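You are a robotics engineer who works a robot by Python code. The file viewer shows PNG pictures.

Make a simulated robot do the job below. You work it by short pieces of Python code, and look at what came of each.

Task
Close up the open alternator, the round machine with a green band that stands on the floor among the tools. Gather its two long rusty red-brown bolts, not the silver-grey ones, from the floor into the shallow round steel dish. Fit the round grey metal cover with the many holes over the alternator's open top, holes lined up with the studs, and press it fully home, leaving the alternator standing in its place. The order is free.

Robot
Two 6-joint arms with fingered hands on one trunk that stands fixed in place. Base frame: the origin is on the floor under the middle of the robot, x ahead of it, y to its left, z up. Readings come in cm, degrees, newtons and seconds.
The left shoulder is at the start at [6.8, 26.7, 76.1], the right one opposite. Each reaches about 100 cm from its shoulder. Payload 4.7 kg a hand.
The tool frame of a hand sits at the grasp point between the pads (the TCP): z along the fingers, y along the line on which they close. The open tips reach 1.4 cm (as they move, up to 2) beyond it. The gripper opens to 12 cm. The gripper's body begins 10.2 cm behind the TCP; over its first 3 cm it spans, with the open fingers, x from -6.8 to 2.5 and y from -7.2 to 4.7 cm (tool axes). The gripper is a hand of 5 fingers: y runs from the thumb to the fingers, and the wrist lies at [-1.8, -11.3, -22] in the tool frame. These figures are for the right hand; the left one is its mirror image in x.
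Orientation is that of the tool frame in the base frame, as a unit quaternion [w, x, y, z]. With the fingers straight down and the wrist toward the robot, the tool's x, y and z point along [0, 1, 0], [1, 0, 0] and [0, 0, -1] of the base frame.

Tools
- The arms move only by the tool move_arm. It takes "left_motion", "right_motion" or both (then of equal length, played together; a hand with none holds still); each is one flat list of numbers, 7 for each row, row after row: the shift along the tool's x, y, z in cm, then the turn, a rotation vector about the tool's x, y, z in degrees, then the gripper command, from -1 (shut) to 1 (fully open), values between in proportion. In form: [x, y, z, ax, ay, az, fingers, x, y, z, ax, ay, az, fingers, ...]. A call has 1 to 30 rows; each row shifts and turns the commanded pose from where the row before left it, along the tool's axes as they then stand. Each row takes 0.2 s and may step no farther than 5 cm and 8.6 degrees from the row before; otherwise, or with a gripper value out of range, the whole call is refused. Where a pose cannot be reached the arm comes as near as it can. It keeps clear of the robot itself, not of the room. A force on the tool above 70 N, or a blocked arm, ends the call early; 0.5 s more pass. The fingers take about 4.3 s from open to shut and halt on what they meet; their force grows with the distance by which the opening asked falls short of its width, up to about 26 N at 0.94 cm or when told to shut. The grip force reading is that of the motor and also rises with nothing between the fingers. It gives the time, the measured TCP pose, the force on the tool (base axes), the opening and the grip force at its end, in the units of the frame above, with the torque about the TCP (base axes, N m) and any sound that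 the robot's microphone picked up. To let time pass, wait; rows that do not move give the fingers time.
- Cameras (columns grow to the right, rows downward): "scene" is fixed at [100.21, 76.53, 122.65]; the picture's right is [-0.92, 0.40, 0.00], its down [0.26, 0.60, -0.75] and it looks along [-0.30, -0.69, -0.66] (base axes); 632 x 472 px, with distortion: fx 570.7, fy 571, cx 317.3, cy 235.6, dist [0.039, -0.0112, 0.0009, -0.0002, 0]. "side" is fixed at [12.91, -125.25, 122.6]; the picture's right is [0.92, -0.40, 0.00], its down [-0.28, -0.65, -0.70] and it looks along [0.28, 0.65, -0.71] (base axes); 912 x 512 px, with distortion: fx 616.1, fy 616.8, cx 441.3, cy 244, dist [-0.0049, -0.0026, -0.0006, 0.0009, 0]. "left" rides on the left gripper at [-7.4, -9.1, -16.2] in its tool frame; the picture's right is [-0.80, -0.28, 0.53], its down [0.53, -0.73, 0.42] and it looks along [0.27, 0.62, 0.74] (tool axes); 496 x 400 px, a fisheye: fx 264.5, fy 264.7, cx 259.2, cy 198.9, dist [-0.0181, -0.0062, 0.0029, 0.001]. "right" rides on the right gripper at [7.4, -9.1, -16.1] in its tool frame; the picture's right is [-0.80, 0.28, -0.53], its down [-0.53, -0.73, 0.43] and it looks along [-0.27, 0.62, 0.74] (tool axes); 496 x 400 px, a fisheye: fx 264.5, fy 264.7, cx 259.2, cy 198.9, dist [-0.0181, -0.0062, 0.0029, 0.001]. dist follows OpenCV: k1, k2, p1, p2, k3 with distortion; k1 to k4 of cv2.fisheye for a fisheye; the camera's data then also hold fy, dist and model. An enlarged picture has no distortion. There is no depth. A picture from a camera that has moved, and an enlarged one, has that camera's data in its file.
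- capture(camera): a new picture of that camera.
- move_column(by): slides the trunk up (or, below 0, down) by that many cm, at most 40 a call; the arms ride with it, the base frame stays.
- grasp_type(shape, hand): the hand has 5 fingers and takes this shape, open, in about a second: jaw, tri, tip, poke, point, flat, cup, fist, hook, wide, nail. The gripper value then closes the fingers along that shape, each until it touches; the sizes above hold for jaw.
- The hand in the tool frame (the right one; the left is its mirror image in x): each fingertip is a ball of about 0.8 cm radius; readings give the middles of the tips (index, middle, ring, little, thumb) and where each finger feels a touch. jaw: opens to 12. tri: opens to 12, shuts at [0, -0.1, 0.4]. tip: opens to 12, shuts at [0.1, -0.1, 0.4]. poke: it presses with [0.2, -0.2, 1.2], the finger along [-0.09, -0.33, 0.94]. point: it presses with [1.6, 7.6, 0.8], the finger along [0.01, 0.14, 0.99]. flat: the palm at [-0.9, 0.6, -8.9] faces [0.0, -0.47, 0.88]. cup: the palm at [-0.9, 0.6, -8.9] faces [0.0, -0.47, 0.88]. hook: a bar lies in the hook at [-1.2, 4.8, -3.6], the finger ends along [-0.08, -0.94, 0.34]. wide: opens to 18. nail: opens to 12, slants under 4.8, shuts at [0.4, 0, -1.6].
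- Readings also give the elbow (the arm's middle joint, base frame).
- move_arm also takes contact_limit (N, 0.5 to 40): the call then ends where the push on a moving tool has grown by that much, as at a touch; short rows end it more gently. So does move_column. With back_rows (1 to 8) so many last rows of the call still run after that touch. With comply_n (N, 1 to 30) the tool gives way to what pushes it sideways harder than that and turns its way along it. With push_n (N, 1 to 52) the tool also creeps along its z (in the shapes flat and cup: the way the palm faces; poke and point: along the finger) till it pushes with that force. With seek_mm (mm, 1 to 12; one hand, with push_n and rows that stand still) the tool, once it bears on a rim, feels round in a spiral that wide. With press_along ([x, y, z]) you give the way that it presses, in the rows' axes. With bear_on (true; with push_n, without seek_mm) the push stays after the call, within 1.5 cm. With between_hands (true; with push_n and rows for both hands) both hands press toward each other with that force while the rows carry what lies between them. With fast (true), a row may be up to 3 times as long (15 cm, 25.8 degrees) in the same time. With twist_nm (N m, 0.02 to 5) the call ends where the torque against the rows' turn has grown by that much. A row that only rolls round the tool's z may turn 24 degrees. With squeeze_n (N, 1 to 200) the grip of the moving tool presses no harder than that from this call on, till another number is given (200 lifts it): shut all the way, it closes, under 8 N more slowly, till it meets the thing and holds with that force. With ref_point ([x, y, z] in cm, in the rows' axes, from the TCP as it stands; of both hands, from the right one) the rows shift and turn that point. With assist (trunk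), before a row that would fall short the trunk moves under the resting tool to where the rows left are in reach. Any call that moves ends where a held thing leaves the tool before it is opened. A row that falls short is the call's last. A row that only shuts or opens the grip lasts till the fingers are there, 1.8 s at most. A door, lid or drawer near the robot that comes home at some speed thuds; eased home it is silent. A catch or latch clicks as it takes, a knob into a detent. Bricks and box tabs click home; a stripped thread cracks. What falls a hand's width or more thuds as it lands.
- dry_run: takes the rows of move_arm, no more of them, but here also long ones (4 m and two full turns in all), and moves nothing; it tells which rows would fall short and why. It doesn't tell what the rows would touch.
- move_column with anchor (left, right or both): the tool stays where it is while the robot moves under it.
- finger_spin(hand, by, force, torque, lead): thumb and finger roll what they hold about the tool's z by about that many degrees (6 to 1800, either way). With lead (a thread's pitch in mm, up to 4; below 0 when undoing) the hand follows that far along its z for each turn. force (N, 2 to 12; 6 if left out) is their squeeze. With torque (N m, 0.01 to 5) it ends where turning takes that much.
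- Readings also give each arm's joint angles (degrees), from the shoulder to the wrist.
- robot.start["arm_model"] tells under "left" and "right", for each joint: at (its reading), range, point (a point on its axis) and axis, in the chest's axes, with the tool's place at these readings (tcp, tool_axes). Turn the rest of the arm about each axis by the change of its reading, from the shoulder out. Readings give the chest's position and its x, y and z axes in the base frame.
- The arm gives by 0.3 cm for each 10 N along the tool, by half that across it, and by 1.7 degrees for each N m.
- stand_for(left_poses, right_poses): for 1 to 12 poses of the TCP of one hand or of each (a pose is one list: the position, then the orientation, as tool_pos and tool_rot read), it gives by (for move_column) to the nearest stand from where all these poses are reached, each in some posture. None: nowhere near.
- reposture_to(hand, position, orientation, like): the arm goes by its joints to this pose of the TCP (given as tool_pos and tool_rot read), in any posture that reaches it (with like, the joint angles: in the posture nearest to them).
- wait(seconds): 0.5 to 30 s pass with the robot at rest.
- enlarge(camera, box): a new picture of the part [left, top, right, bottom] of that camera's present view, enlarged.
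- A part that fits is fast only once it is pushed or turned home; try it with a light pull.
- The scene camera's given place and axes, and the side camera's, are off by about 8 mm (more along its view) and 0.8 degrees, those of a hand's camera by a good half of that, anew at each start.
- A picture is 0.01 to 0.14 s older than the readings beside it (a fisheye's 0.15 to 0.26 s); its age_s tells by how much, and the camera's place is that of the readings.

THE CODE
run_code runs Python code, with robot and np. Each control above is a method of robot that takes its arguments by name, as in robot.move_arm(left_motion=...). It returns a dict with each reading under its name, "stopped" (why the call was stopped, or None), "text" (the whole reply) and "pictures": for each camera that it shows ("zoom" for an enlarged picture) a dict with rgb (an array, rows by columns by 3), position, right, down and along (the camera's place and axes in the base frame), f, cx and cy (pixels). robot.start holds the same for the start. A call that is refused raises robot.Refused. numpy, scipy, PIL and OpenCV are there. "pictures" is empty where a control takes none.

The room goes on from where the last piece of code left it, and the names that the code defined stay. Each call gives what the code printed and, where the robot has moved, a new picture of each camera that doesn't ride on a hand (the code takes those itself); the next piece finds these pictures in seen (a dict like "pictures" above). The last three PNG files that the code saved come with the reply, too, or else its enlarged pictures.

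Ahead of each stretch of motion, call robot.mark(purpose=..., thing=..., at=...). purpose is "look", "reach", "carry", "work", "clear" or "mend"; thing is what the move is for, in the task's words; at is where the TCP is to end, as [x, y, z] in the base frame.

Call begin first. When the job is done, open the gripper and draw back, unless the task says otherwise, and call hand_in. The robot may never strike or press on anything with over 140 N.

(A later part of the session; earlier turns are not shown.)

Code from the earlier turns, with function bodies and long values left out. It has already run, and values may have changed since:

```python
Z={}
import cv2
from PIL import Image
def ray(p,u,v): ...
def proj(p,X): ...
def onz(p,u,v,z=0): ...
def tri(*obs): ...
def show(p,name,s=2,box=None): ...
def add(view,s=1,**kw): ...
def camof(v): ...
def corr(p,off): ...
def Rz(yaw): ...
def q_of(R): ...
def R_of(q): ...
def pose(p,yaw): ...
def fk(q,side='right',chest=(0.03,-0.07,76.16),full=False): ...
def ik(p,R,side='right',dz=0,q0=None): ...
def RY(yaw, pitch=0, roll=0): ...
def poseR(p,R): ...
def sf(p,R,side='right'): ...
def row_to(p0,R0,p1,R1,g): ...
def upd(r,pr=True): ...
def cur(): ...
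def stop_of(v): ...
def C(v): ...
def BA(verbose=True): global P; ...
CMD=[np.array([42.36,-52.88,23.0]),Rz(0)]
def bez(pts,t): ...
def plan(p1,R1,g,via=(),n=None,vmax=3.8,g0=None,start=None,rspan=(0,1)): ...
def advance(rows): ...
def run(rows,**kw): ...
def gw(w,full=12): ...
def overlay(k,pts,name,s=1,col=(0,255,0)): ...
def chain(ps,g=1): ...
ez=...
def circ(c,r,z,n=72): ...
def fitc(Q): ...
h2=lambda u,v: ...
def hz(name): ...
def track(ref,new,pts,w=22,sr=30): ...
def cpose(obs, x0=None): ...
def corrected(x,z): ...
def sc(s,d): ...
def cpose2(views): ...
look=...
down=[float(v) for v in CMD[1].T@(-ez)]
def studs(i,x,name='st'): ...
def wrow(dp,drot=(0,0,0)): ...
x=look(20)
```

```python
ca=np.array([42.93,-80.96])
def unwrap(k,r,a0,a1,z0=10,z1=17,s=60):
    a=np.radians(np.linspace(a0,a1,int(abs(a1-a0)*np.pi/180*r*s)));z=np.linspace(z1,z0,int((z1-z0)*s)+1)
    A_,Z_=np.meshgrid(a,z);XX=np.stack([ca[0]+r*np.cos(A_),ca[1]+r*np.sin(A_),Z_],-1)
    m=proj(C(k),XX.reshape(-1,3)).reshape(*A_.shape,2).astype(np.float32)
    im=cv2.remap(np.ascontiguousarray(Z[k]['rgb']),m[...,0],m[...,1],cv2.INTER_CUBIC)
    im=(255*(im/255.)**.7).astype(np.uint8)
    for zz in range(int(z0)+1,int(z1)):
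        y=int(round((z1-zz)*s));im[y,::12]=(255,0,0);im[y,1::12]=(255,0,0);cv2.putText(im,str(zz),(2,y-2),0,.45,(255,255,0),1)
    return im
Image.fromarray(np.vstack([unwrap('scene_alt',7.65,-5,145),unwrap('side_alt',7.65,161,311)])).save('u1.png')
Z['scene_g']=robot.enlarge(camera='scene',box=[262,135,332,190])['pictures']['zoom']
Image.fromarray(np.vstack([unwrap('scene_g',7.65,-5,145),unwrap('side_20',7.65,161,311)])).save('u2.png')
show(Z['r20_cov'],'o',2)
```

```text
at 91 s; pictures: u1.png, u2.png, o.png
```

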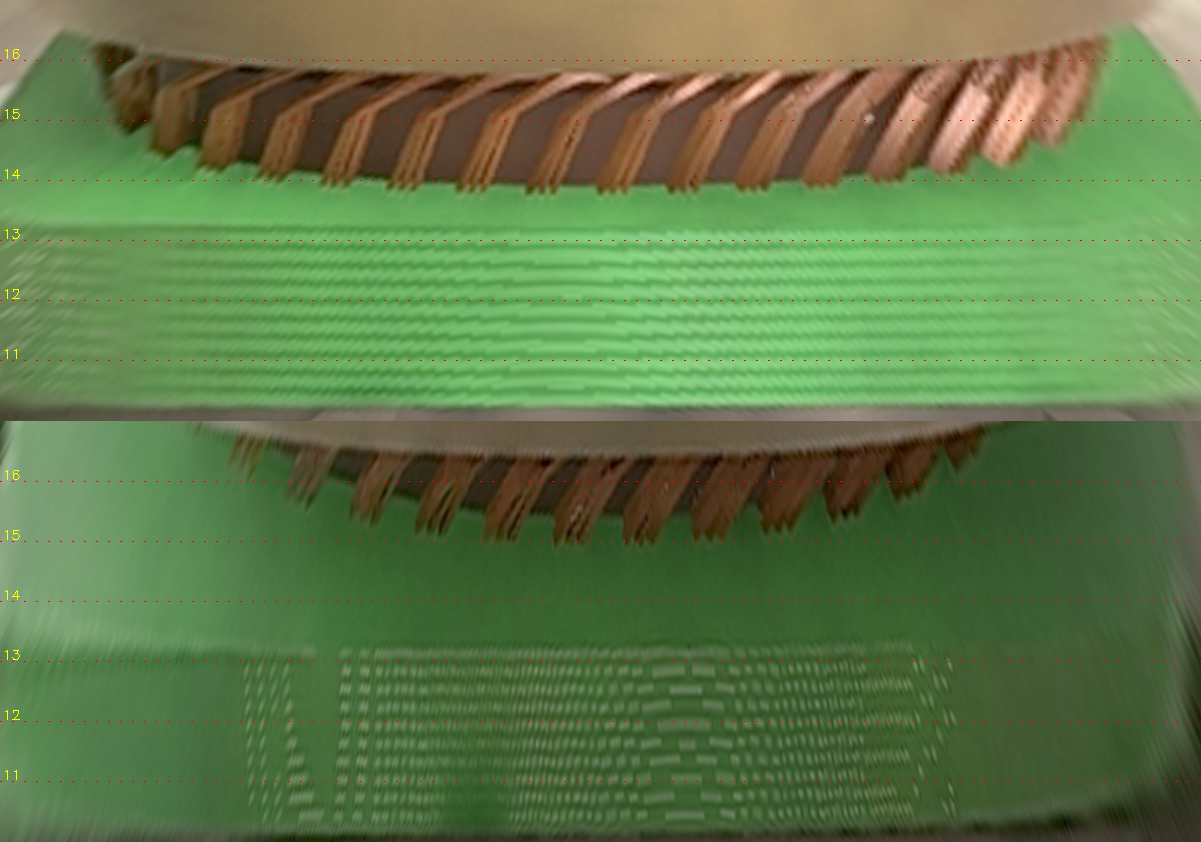

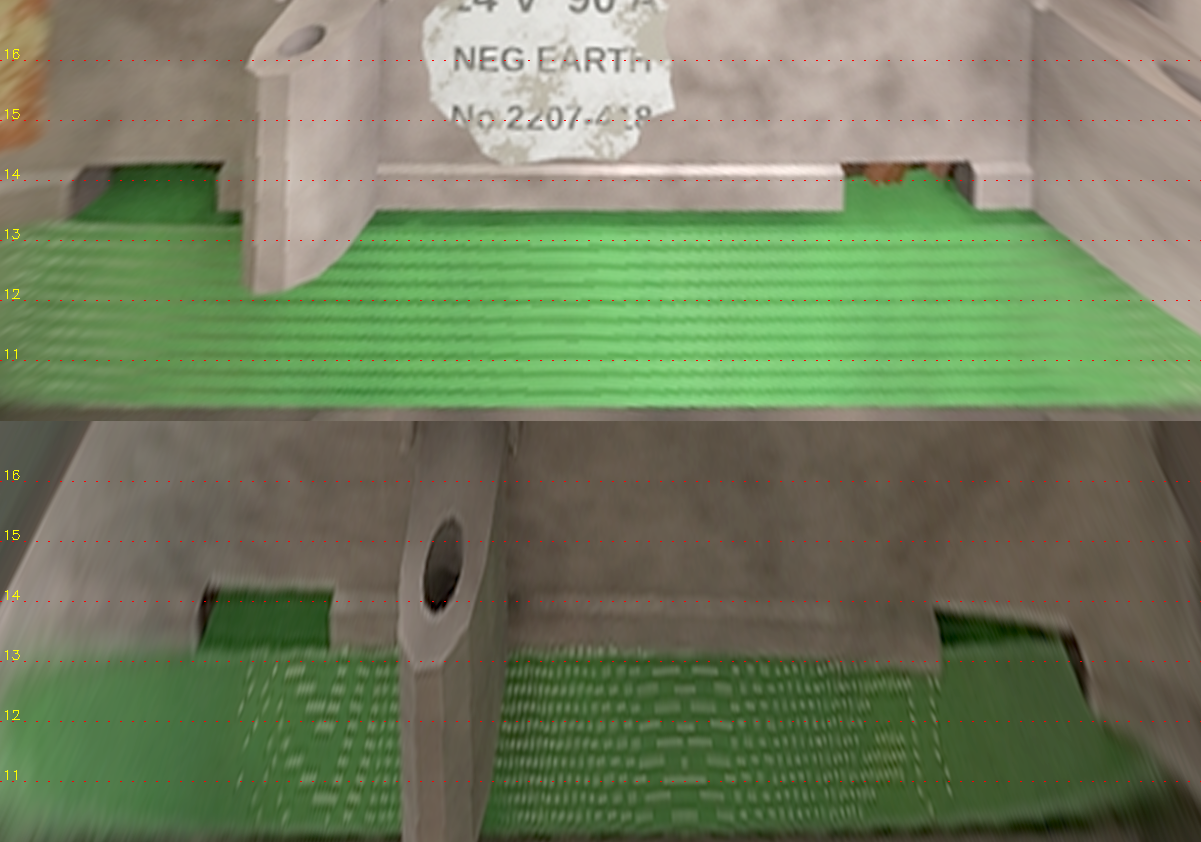

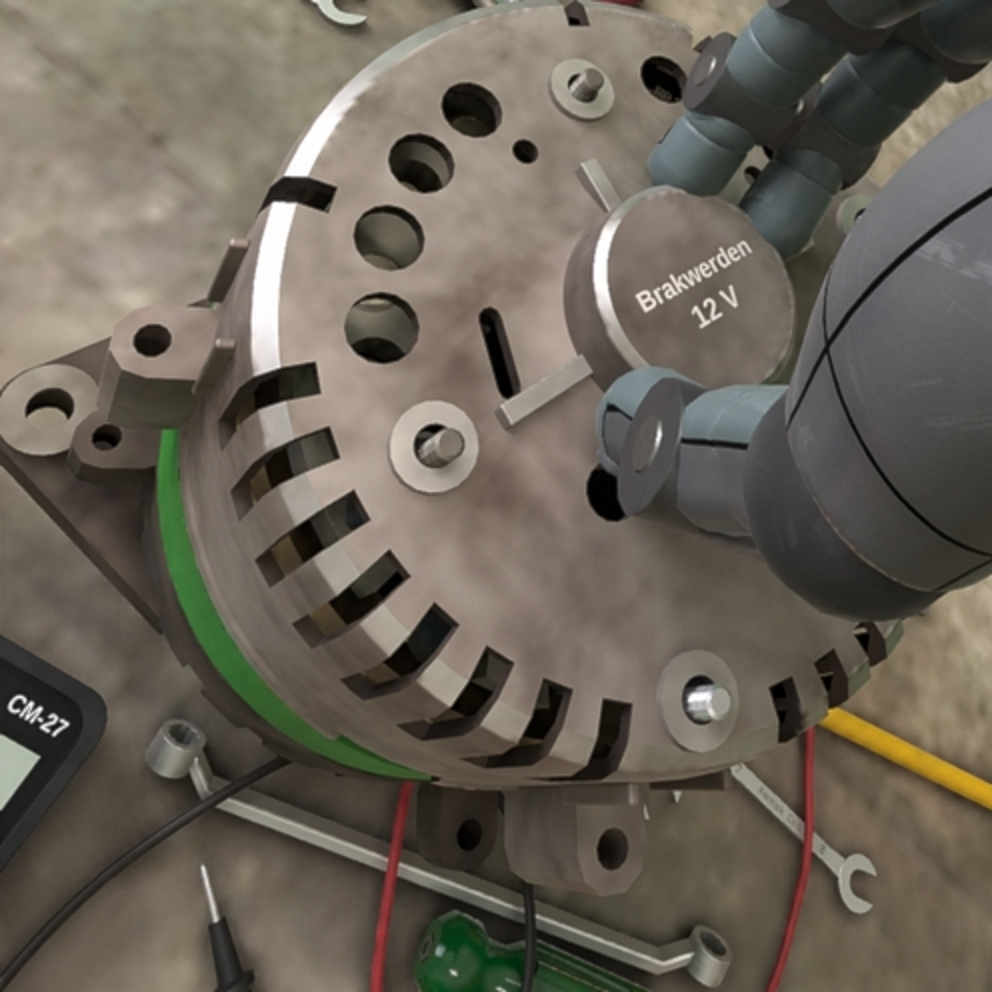

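```python
down=[float(v) for v in CMD[1].T@(-ez)]
r=run(wrow([-0.025,0.005,0],[0.25,0.4,0.12])*5+wrow([0,0,0])*10,push_n=52,press_along=down)
x=look(21)
```

```text
t: 93.9
right_tool_pos: [42.65, -81.14, 22.15]
right_tool_rot: [-0.011, 0.605, 0.796, 0.027]
right_contact_force: [-4.3, 1.8, 45.9]
right_mean force: [-3.71, 1.9, 47.16]
right_ft_torque: [-0.08, 0.14, -0.02]
right_grip_width: 3.66
right_grip_force: 25.9
right_shape: tri
right_fingertips: [[1.13, 2.94, 0.59], [-1.11, 2.84, 0.34], [-3.03, -0.49, -7.86], [-4.42, -0.56, -8.46], [0.06, -2.27, 0.32]]
right_touch: [[1.03, 2.42, 0.67], [-0.66, 2.38, 0.7], -, -, [0.02, -2.14, 0.76]]
right_joint angles: [-0.2, 64.6, 0.0, 47.6, 110.2, -57.6, -71.1]
right_elbow: [10.07, -65.1, 53.95]
right joints allow a turn about the tool's z of: [180.0, -10.0]
trunk travel left (down, up): [-19.9, 74.1]
chest position: [0.05, 0.32, 72.18]
meas-cmd [ 0.56 -0.1  -0.93] [-0.47 -0.66  0.28]
hand [ 42.89 -80.91  22.38  -1.48  -0.29  -0.76] 0.16276150638841858 6
all [ 42.96 -80.89  22.34  -1.41  -0.24  -0.93] [ 0.   -0.04  0.06 -0.03  0.02  0.15] 0.78 [6, 2, 8] off goal [0.01 0.09]
at 94 s; pictures: scene, side, o.png, o2.png, o3.png
```

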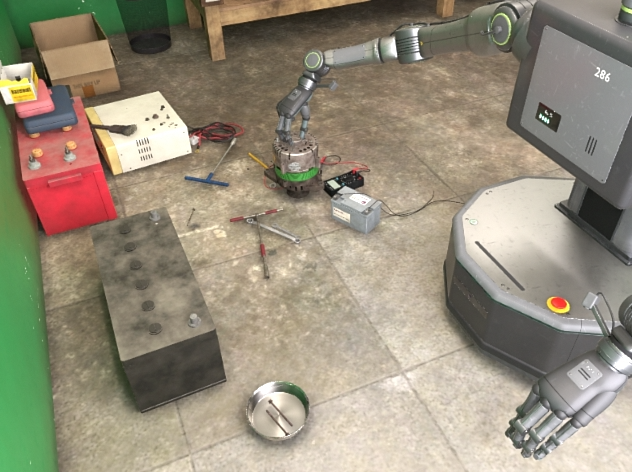

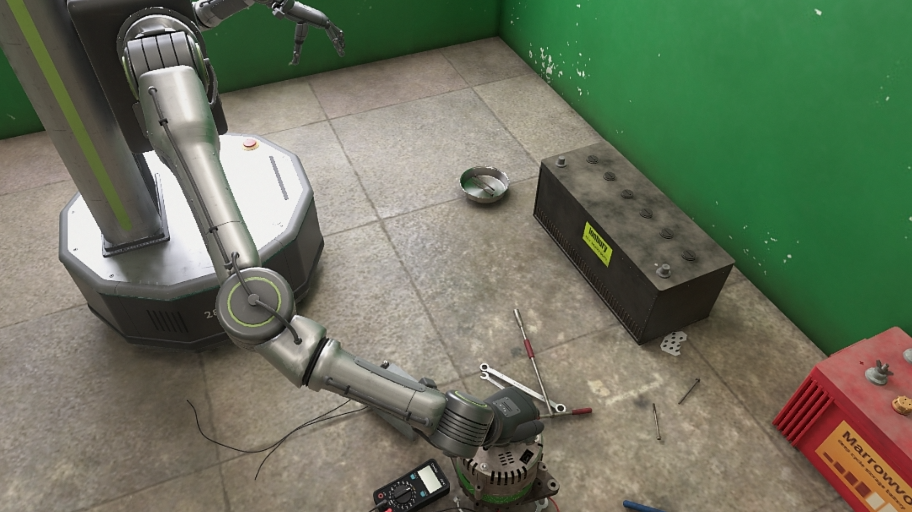

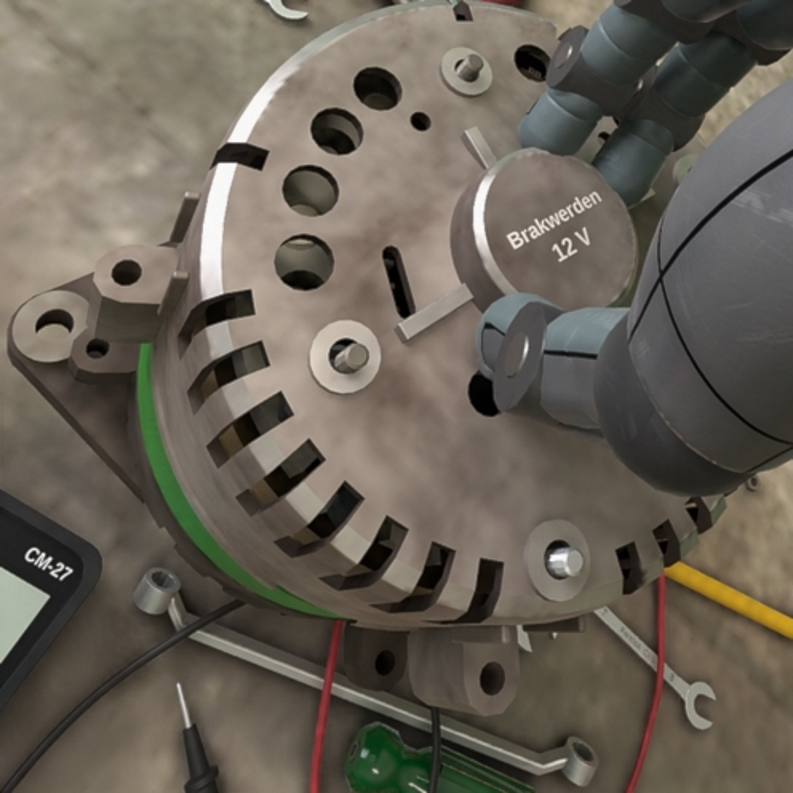

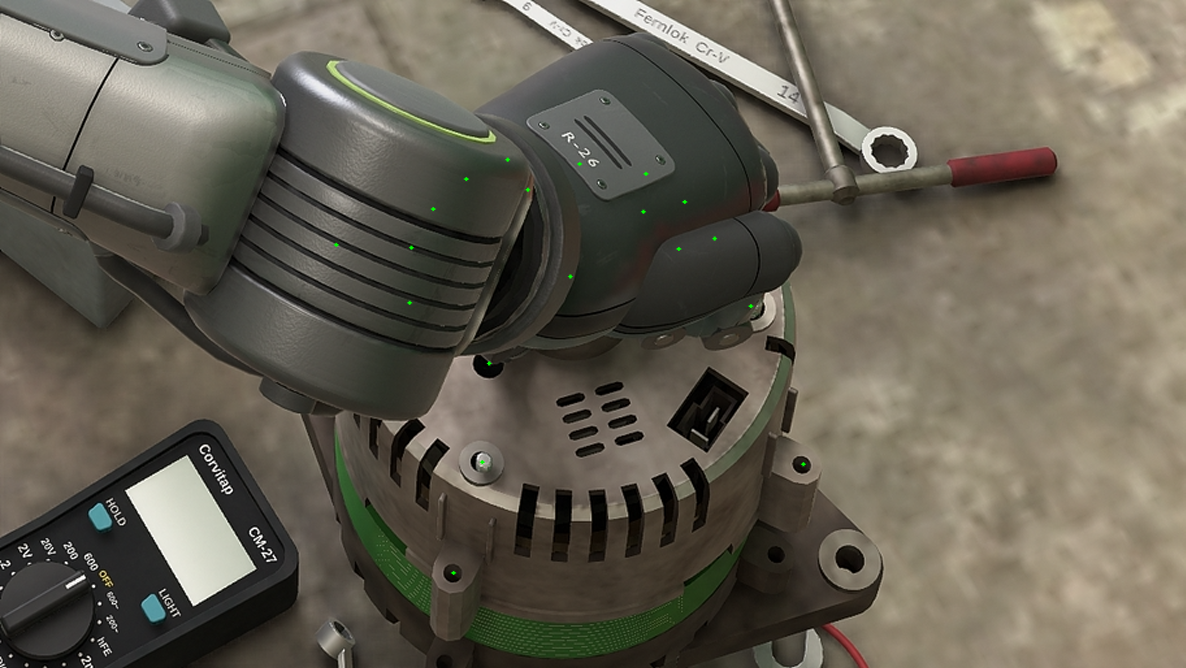

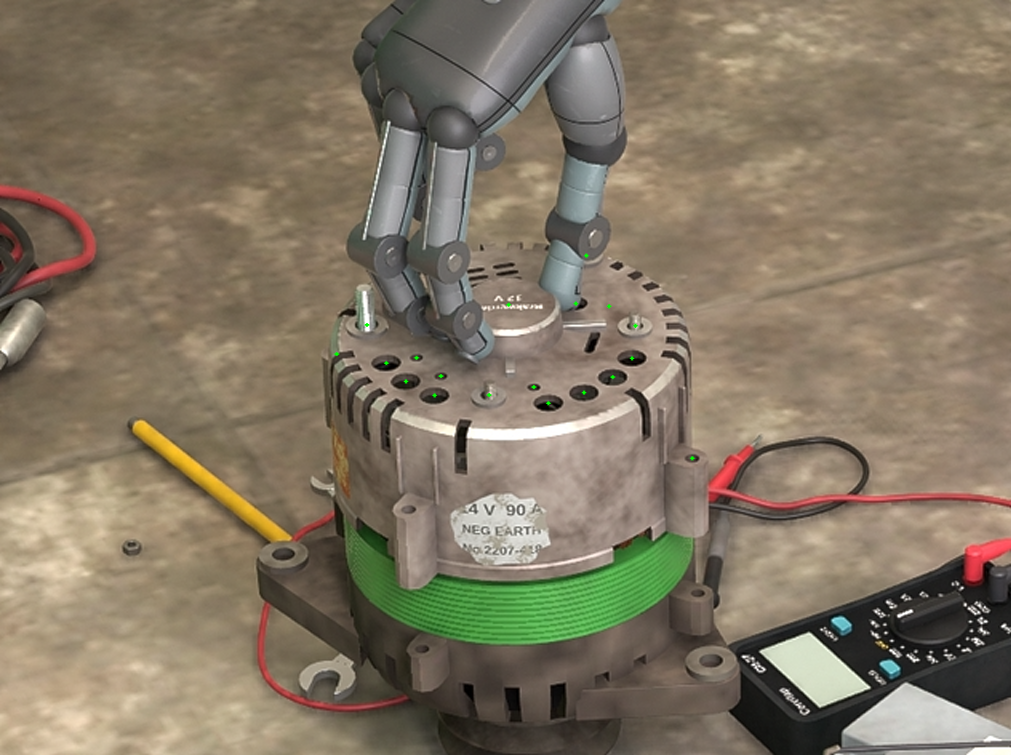

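```python
Z['side_w']=robot.enlarge(camera='side',box=[490,445,545,480])['pictures']['zoom']
W=np.array([45.6,-85.7,20.8])
def crop(k,X,half=70,s=5):
    u,v=proj(C(k),X)[0];u0,v0=int(u-half),int(v-half)
    im=np.array(Image.fromarray(Z[k]['rgb']).crop((u0,v0,u0+2*half,v0+2*half)).resize((2*half*s,2*half*s),Image.BICUBIC))
    print(k,u0,v0);return (255*(im/255.)**.55).astype(np.uint8)
Image.fromarray(np.hstack([crop('side_alt',W,60),crop('side_w',W,60)])).save('w1.png')
Image.fromarray(np.hstack([crop('scene_alt',W,60),crop('r0_alt',W,60)])).save('w2.png')
```

```text
side_alt 507 204
side_w 522 69
scene_alt 185 12
r0_alt 306 120
at 94 s; pictures: w1.png, w2.png
```

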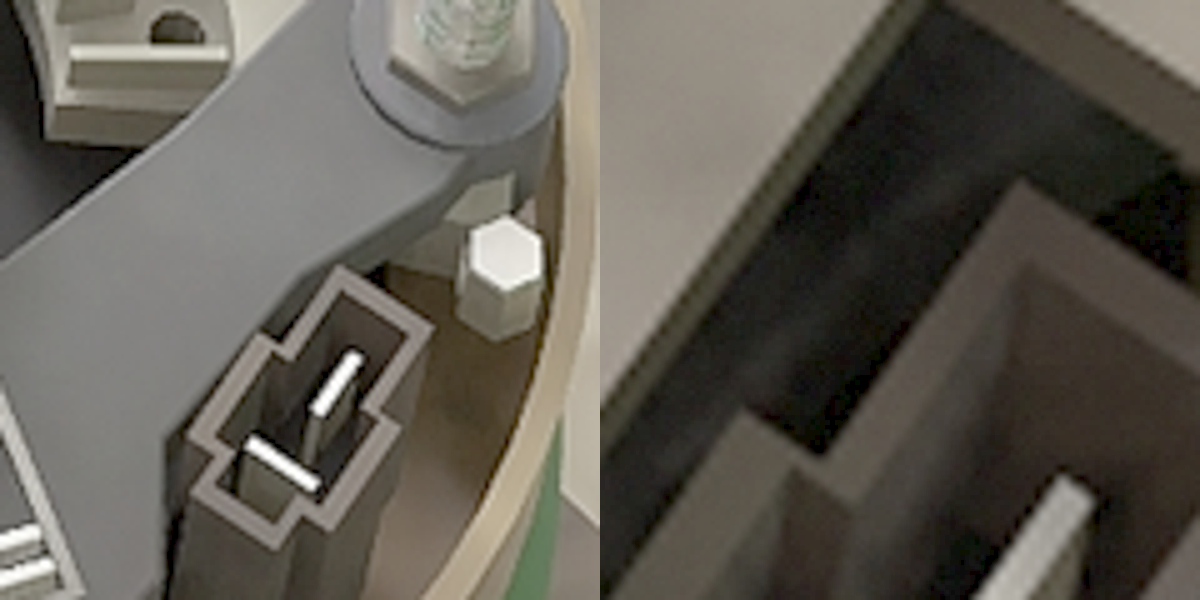

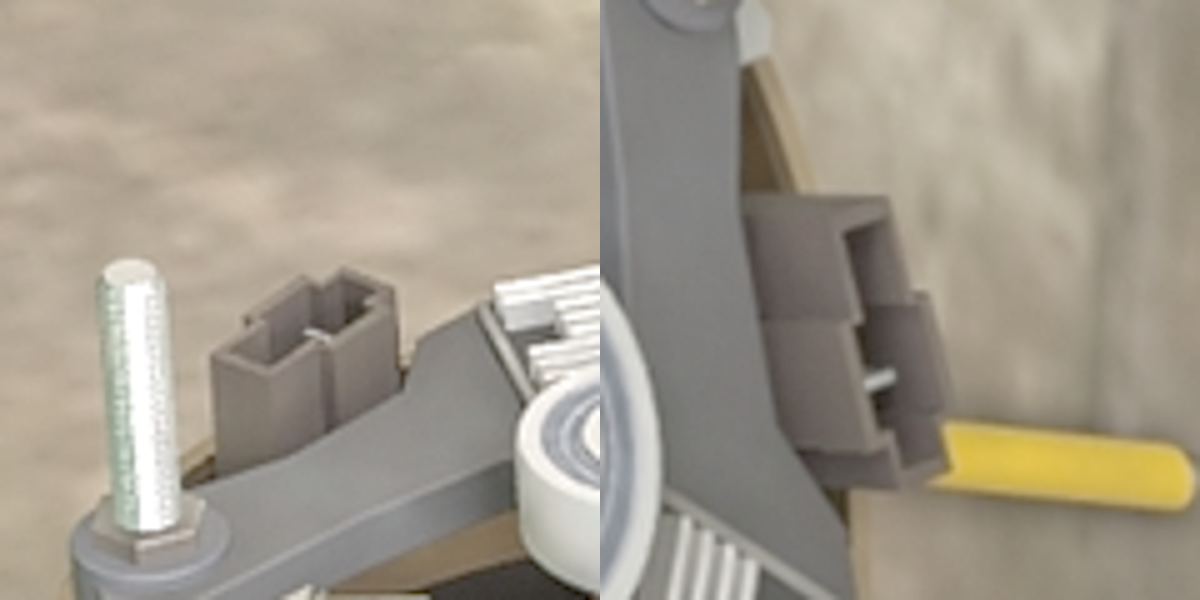

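```python
f5=lambda u0,v0,u,v:(u0+(u+.5)/5-.5,v0+(v+.5)/5-.5)
zs=[]
for a,b,c in [((341,264),(270,378),(232,219)),((434,327),(212,356),(288,197)),((276,550),(343,267),(349,466))]:
    X,e=tri((C('side_alt'),*f5(507,204,*a)),(C('scene_alt'),*f5(185,12,*b)),(C('r0_alt'),*f5(306,120,*c)));print(X,e);zs.append(X[2])
out=[onz(C('side_alt'),*f5(507,204,*a),np.mean(zs)) for a in [(341,264),(434,327),(401,427),(330,533),(276,550),(191,493),(187,434),(262,333)]]
wz=x[2]-1.45+0.12
win=[onz(C('side_21'),(u+.5)/1.3-.5,(v+.5)/1.3-.5,wz) for u,v in [(710,367),(748,393),(705,451),(668,424)]]
for i in range(4):
    a,b=win[i][:2],win[(i+1)%4][:2];n=np.array([(b-a)[1],-(b-a)[0]]);n/=np.linalg.norm(n);print('edge',i,a,'clear',min((p[:2]-a)@n for p in out).round(2))
print('plate top at window',wz)
im=(255*(Z['side_w']['rgb']/255.)**.6).astype(np.uint8);Image.fromarray(im).resize((1368,771),Image.BICUBIC).save('w1.png')
studs(21,x)
```

```text
[ 46.23 -85.26  20.17] [0.0, 0.02, 0.02]
[ 46.68 -86.03  20.14] [0.01, 0.03, 0.03]
[ 44.6  -87.19  20.14] [0.03, 0.06, 0.06]
edge 0 [ 46.12 -85.01] clear 0.01
edge 1 [ 46.83 -86.29] clear -0.02
edge 2 [ 44.59 -87.48] clear 0.07
edge 3 [ 43.92 -86.2 ] clear 0.09
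plate top at window 21.009289023951123
at 94 s; pictures: w1.png, st.png
```

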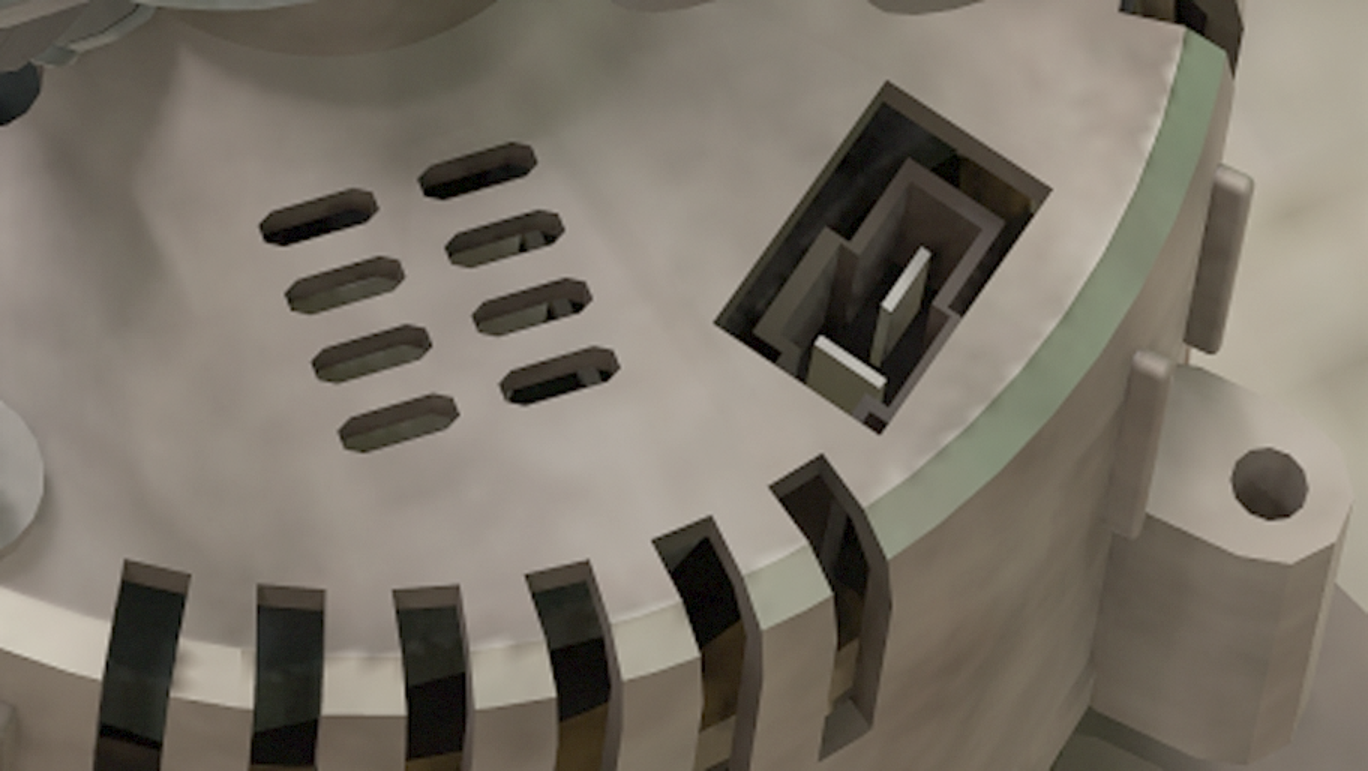

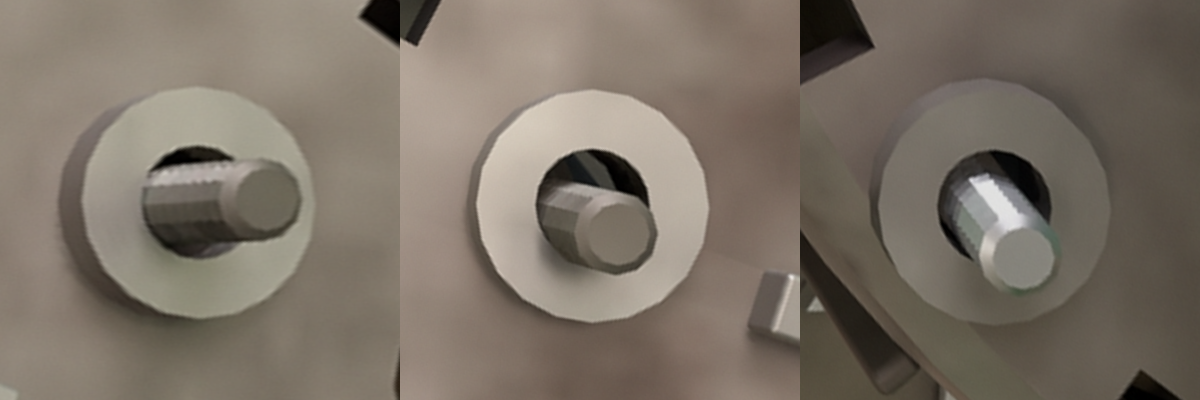

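```python
r=run(wrow([-0.05,0.0,-0.06],[0.05,0,0.2])*6+wrow([0,0,0])*5)
x=look(22);studs(22,x)
```

```text
t: 96.2
right_tool_pos: [42.62, -81.06, 22.07]
right_tool_rot: [-0.013, 0.598, 0.801, 0.027]
right_contact_force: [-1.6, 2.7, 51.5]
right_mean force: [-0.64, 2.34, 51.91]
right_ft_torque: [-0.1, 0.17, -0.04]
right_grip_width: 3.76
right_grip_force: 25.8
right_shape: tri
right_fingertips: [[1.1, 2.96, 0.51], [-1.12, 2.95, 0.34], [-3.03, -0.49, -7.86], [-4.42, -0.56, -8.46], [0.05, -2.19, 0.23]]
right_touch: [[0.98, 2.48, 0.54], [-0.77, 2.48, 0.69], -, -, [-0.11, -1.95, 0.8]]
right_joint angles: [0.6, 64.4, 0.0, 46.0, 110.4, -59.1, -72.9]
right_elbow: [10.54, -65.23, 53.85]
right joints allow a turn about the tool's z of: [180.0, -10.0]
trunk travel left (down, up): [-19.9, 74.1]
chest position: [0.03, 0.36, 72.18]
meas-cmd [ 0.83 -0.01 -0.65] [-0.63 -0.51  0.07]
hand [ 42.94 -80.88  22.14  -1.61  -0.73   0.19] 0.15729767780319753 6
all [ 42.9  -80.87  22.35  -1.52  -0.68   0.07] [ 0.08 -0.09 -0.18 -0.02  0.02  0.12] 0.71 [6, 2, 8] off goal [-0.04  0.11]
at 96 s; pictures: scene, side, o2.png, o3.png, st.png
```

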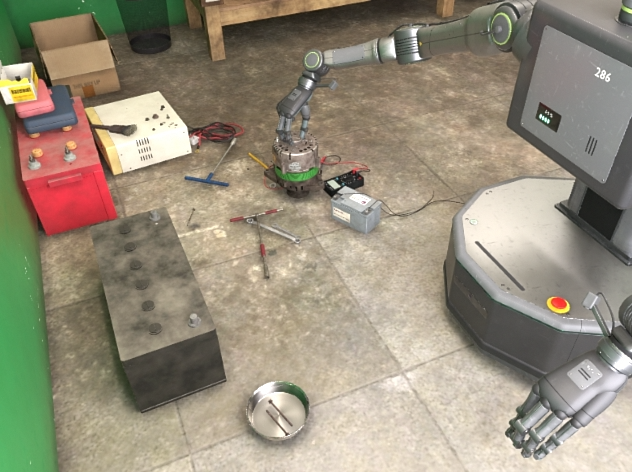

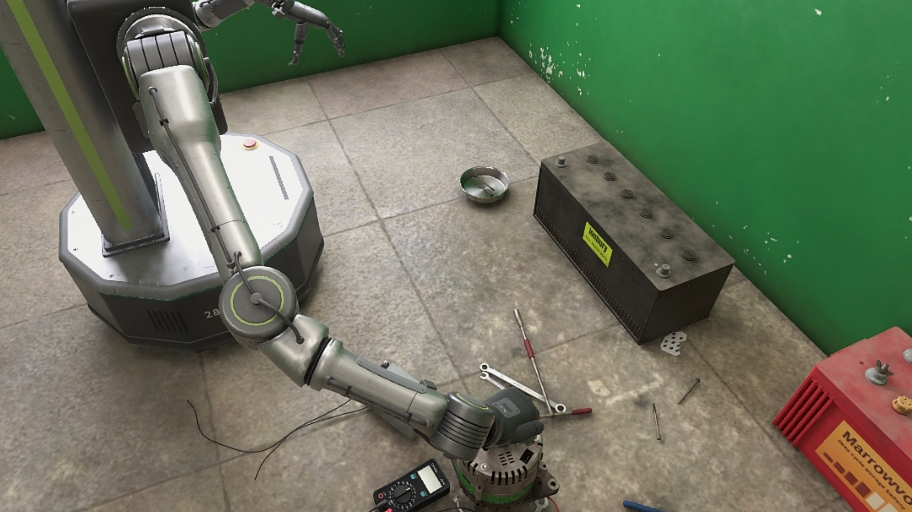

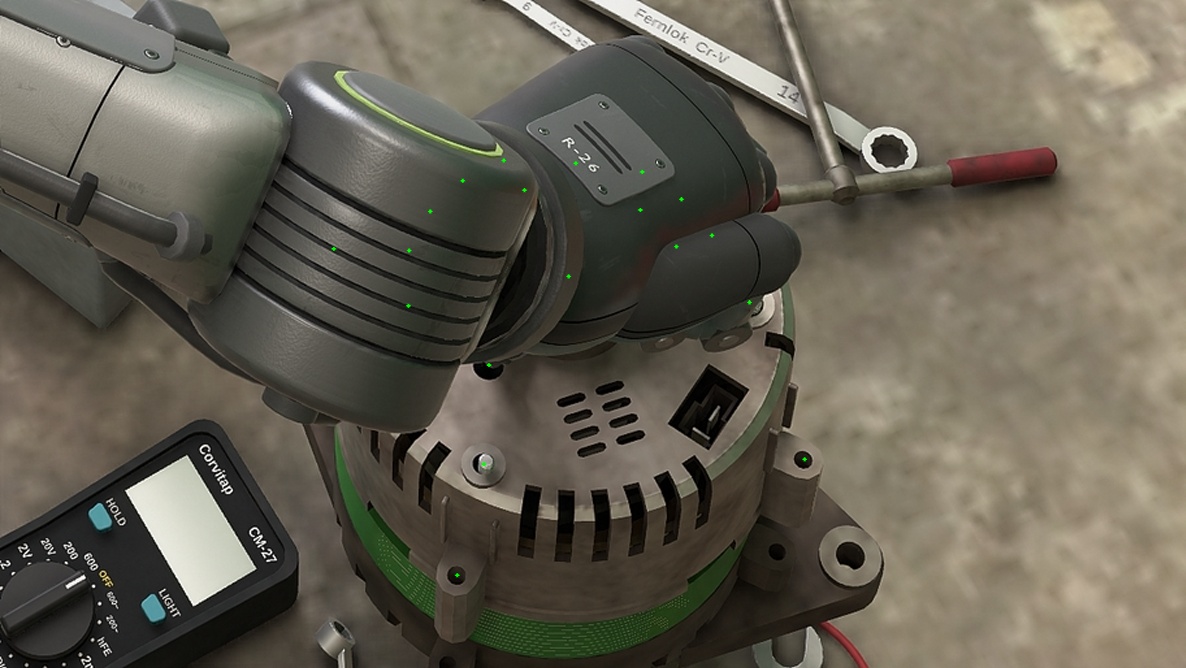

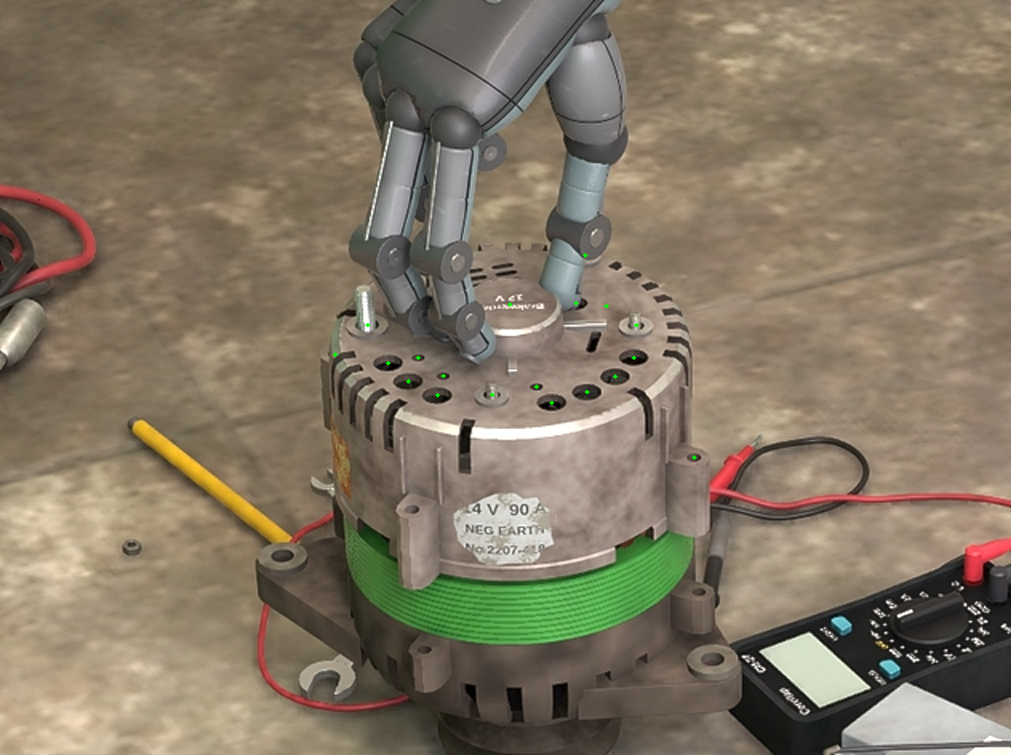

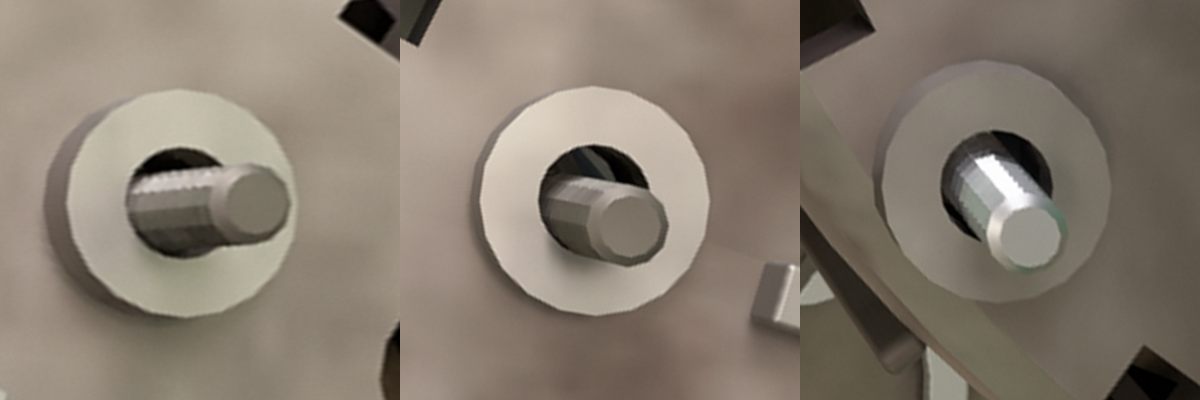

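```python
down=[float(v) for v in CMD[1].T@(-ez)]
r=run(wrow([0.18,-0.02,0])+wrow([0.16,-0.02,0])+wrow([0.11,-0.01,0])+wrow([0.06,0,0])+wrow([0,0,0])*5,push_n=6,press_along=down)
x=look(23);studs(23,x)
```

```text
t: 98.2
right_tool_pos: [42.53, -81.05, 22.27]
right_tool_rot: [-0.018, 0.6, 0.799, 0.028]
right_contact_force: [3.3, -4.0, 0.6]
right_mean force: [2.03, -3.73, 3.05]
right_ft_torque: [-0.01, -0.12, -0.07]
right_grip_width: 3.56
right_grip_force: 26.0
right_shape: tri
right_fingertips: [[1.14, 2.89, 0.48], [-1.06, 2.93, 0.39], [-3.03, -0.49, -7.86], [-4.42, -0.56, -8.46], [-0.07, -2.26, 0.27]]
right_touch: [[0.89, 2.46, 0.53], [-0.85, 2.52, 0.66], -, -, [0.07, -1.58, 0.4]]
right_joint angles: [-0.8, 65.4, 0.0, 48.6, 110.9, -58.4, -70.8]
right_elbow: [9.44, -65.42, 54.46]
right joints allow a turn about the tool's z of: [190.0, -20.0]
trunk travel left (down, up): [-19.9, 74.1]
chest position: [0.16, -0.01, 72.15]
meas-cmd [ 0.23  0.05 -0.45] [-0.19 -0.11 -0.24]
hand [ 42.98 -80.85  22.31  -1.41   0.83   1.05] 0.20403709690307612 6
all [ 42.93 -80.88  22.37  -1.33   0.84   0.89] [ 0.02  0.01 -0.07 -0.03  0.03  0.15] 0.78 [6, 2, 8] off goal [-0.02  0.1 ]
at 98 s; pictures: scene, side, o2.png, o3.png, st.png
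```

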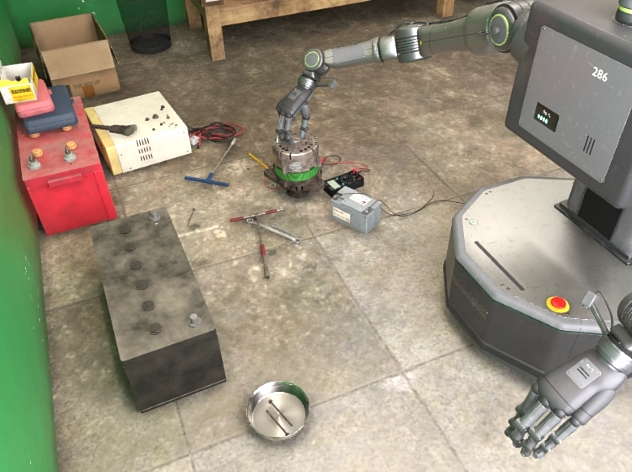

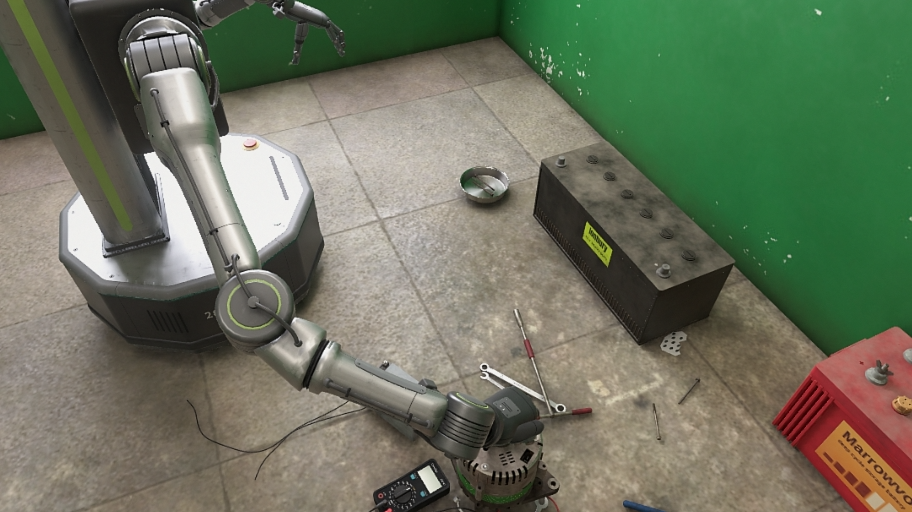

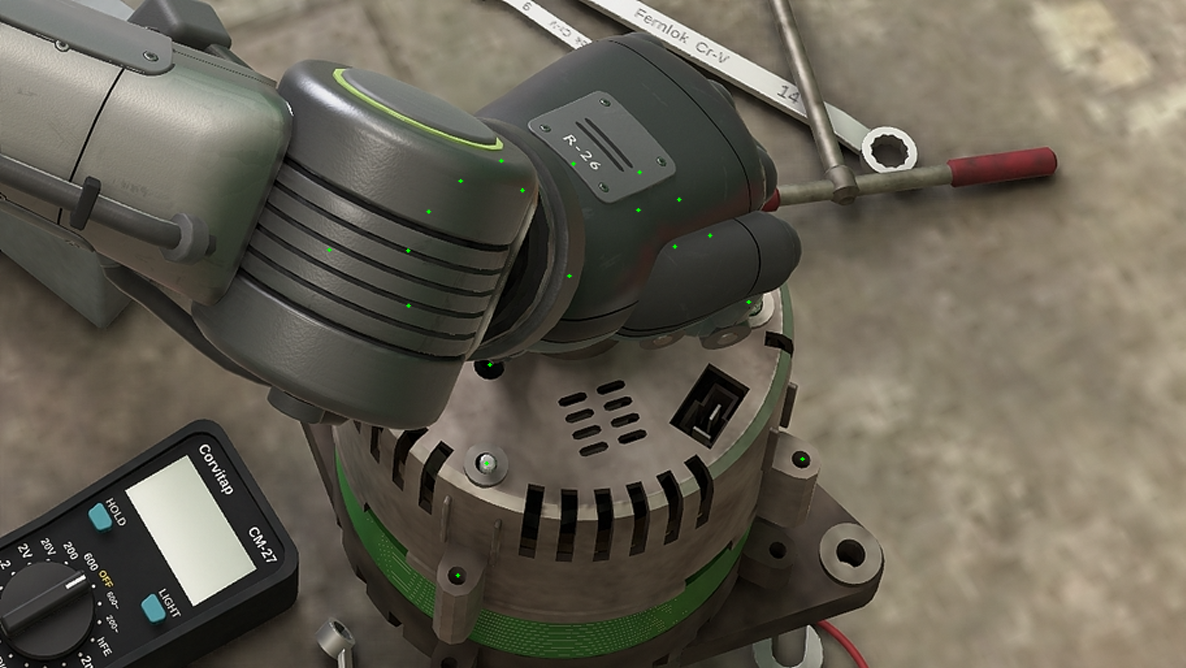

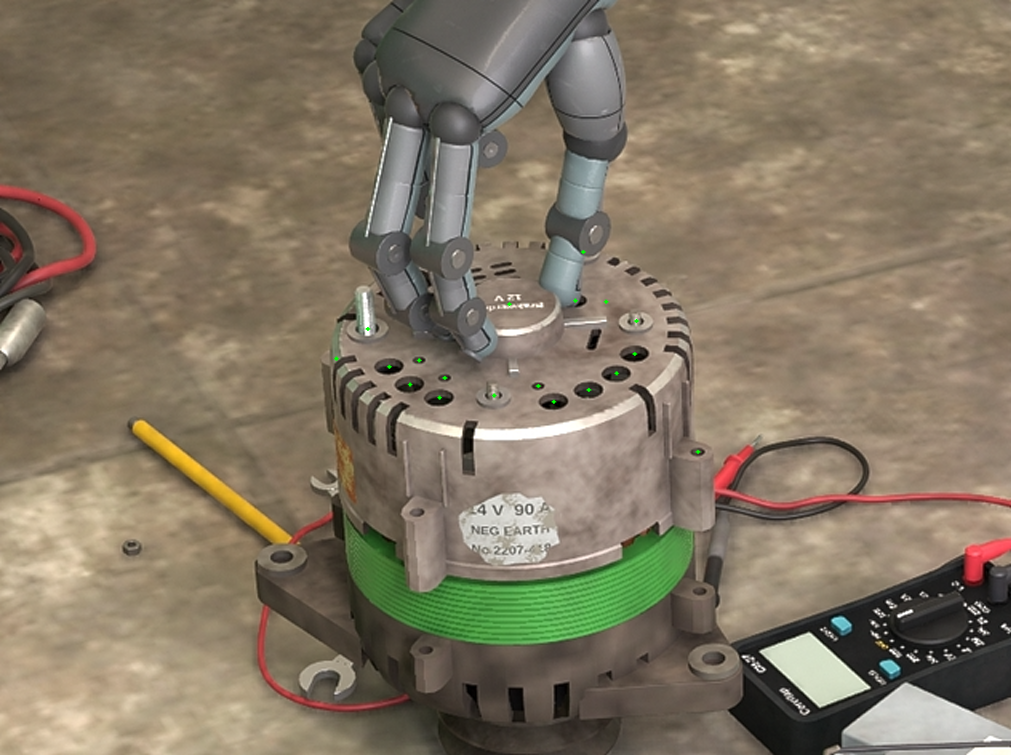

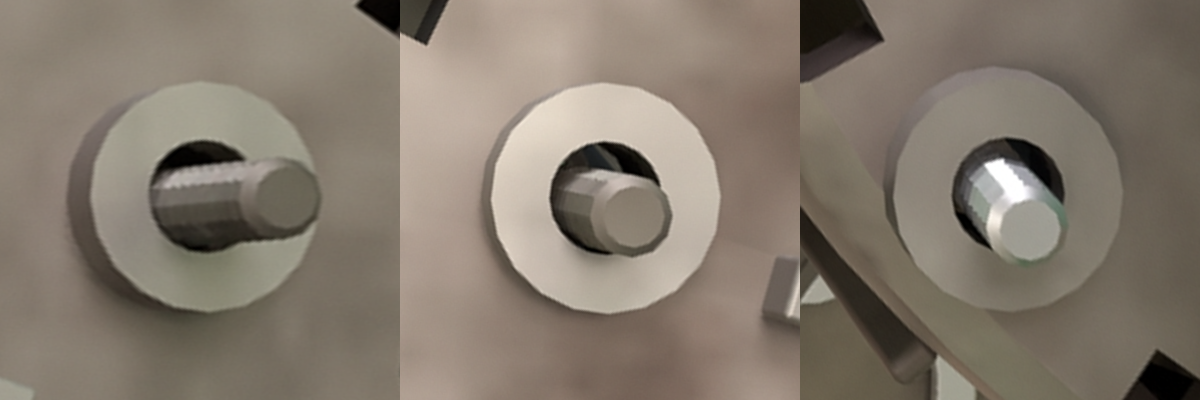

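```python
r=run(wrow([0.04,-0.06,0],[0.33,-0.2,0])*4+wrow([0,0,0])*4,push_n=6,press_along=down)
x=look(24);studs(24,x)
```

```text
t: 100.0
right_tool_pos: [42.52, -81.24, 22.28]
right_tool_rot: [-0.021, 0.598, 0.8, 0.042]
right_contact_force: [-0.4, -0.4, 2.1]
right_mean force: [-0.17, -0.54, 1.8]
right_ft_torque: [-0.01, 0.0, -0.02]
right_grip_width: 3.51
right_grip_force: 26.5
right_shape: tri
right_fingertips: [[0.97, 2.98, 0.55], [-1.06, 2.93, 0.39], [-3.03, -0.49, -7.86], [-4.42, -0.56, -8.46], [0.02, -2.25, 0.26]]
right_touch: [[0.98, 2.46, 0.65], [-0.77, 2.48, 0.63], -, -, [0.16, -1.61, 0.39]]
right_joint angles: [0.6, 65.0, 0.0, 45.5, 112.4, -60.4, -73.3]
right_elbow: [10.47, -65.49, 54.17]
right joints allow a turn about the tool's z of: [190.0, -10.0]
trunk travel left (down, up): [-19.9, 74.1]
chest position: [0.15, 0.0, 72.15]
meas-cmd [ 0.06  0.1  -0.44] [-0.02 -0.01 -0.01]
hand [ 42.98 -80.93  22.33   0.72   1.07   1.21] 0.19210470896741103 6
all [ 42.96 -80.95  22.37   0.75   1.05   1.04] [ 0.02 -0.   -0.04 -0.03  0.04  0.13] 0.66 [6, 2, 9] off goal [0.02 0.03]
at 100 s; pictures: scene, side, o2.png, o3.png, st.png
```

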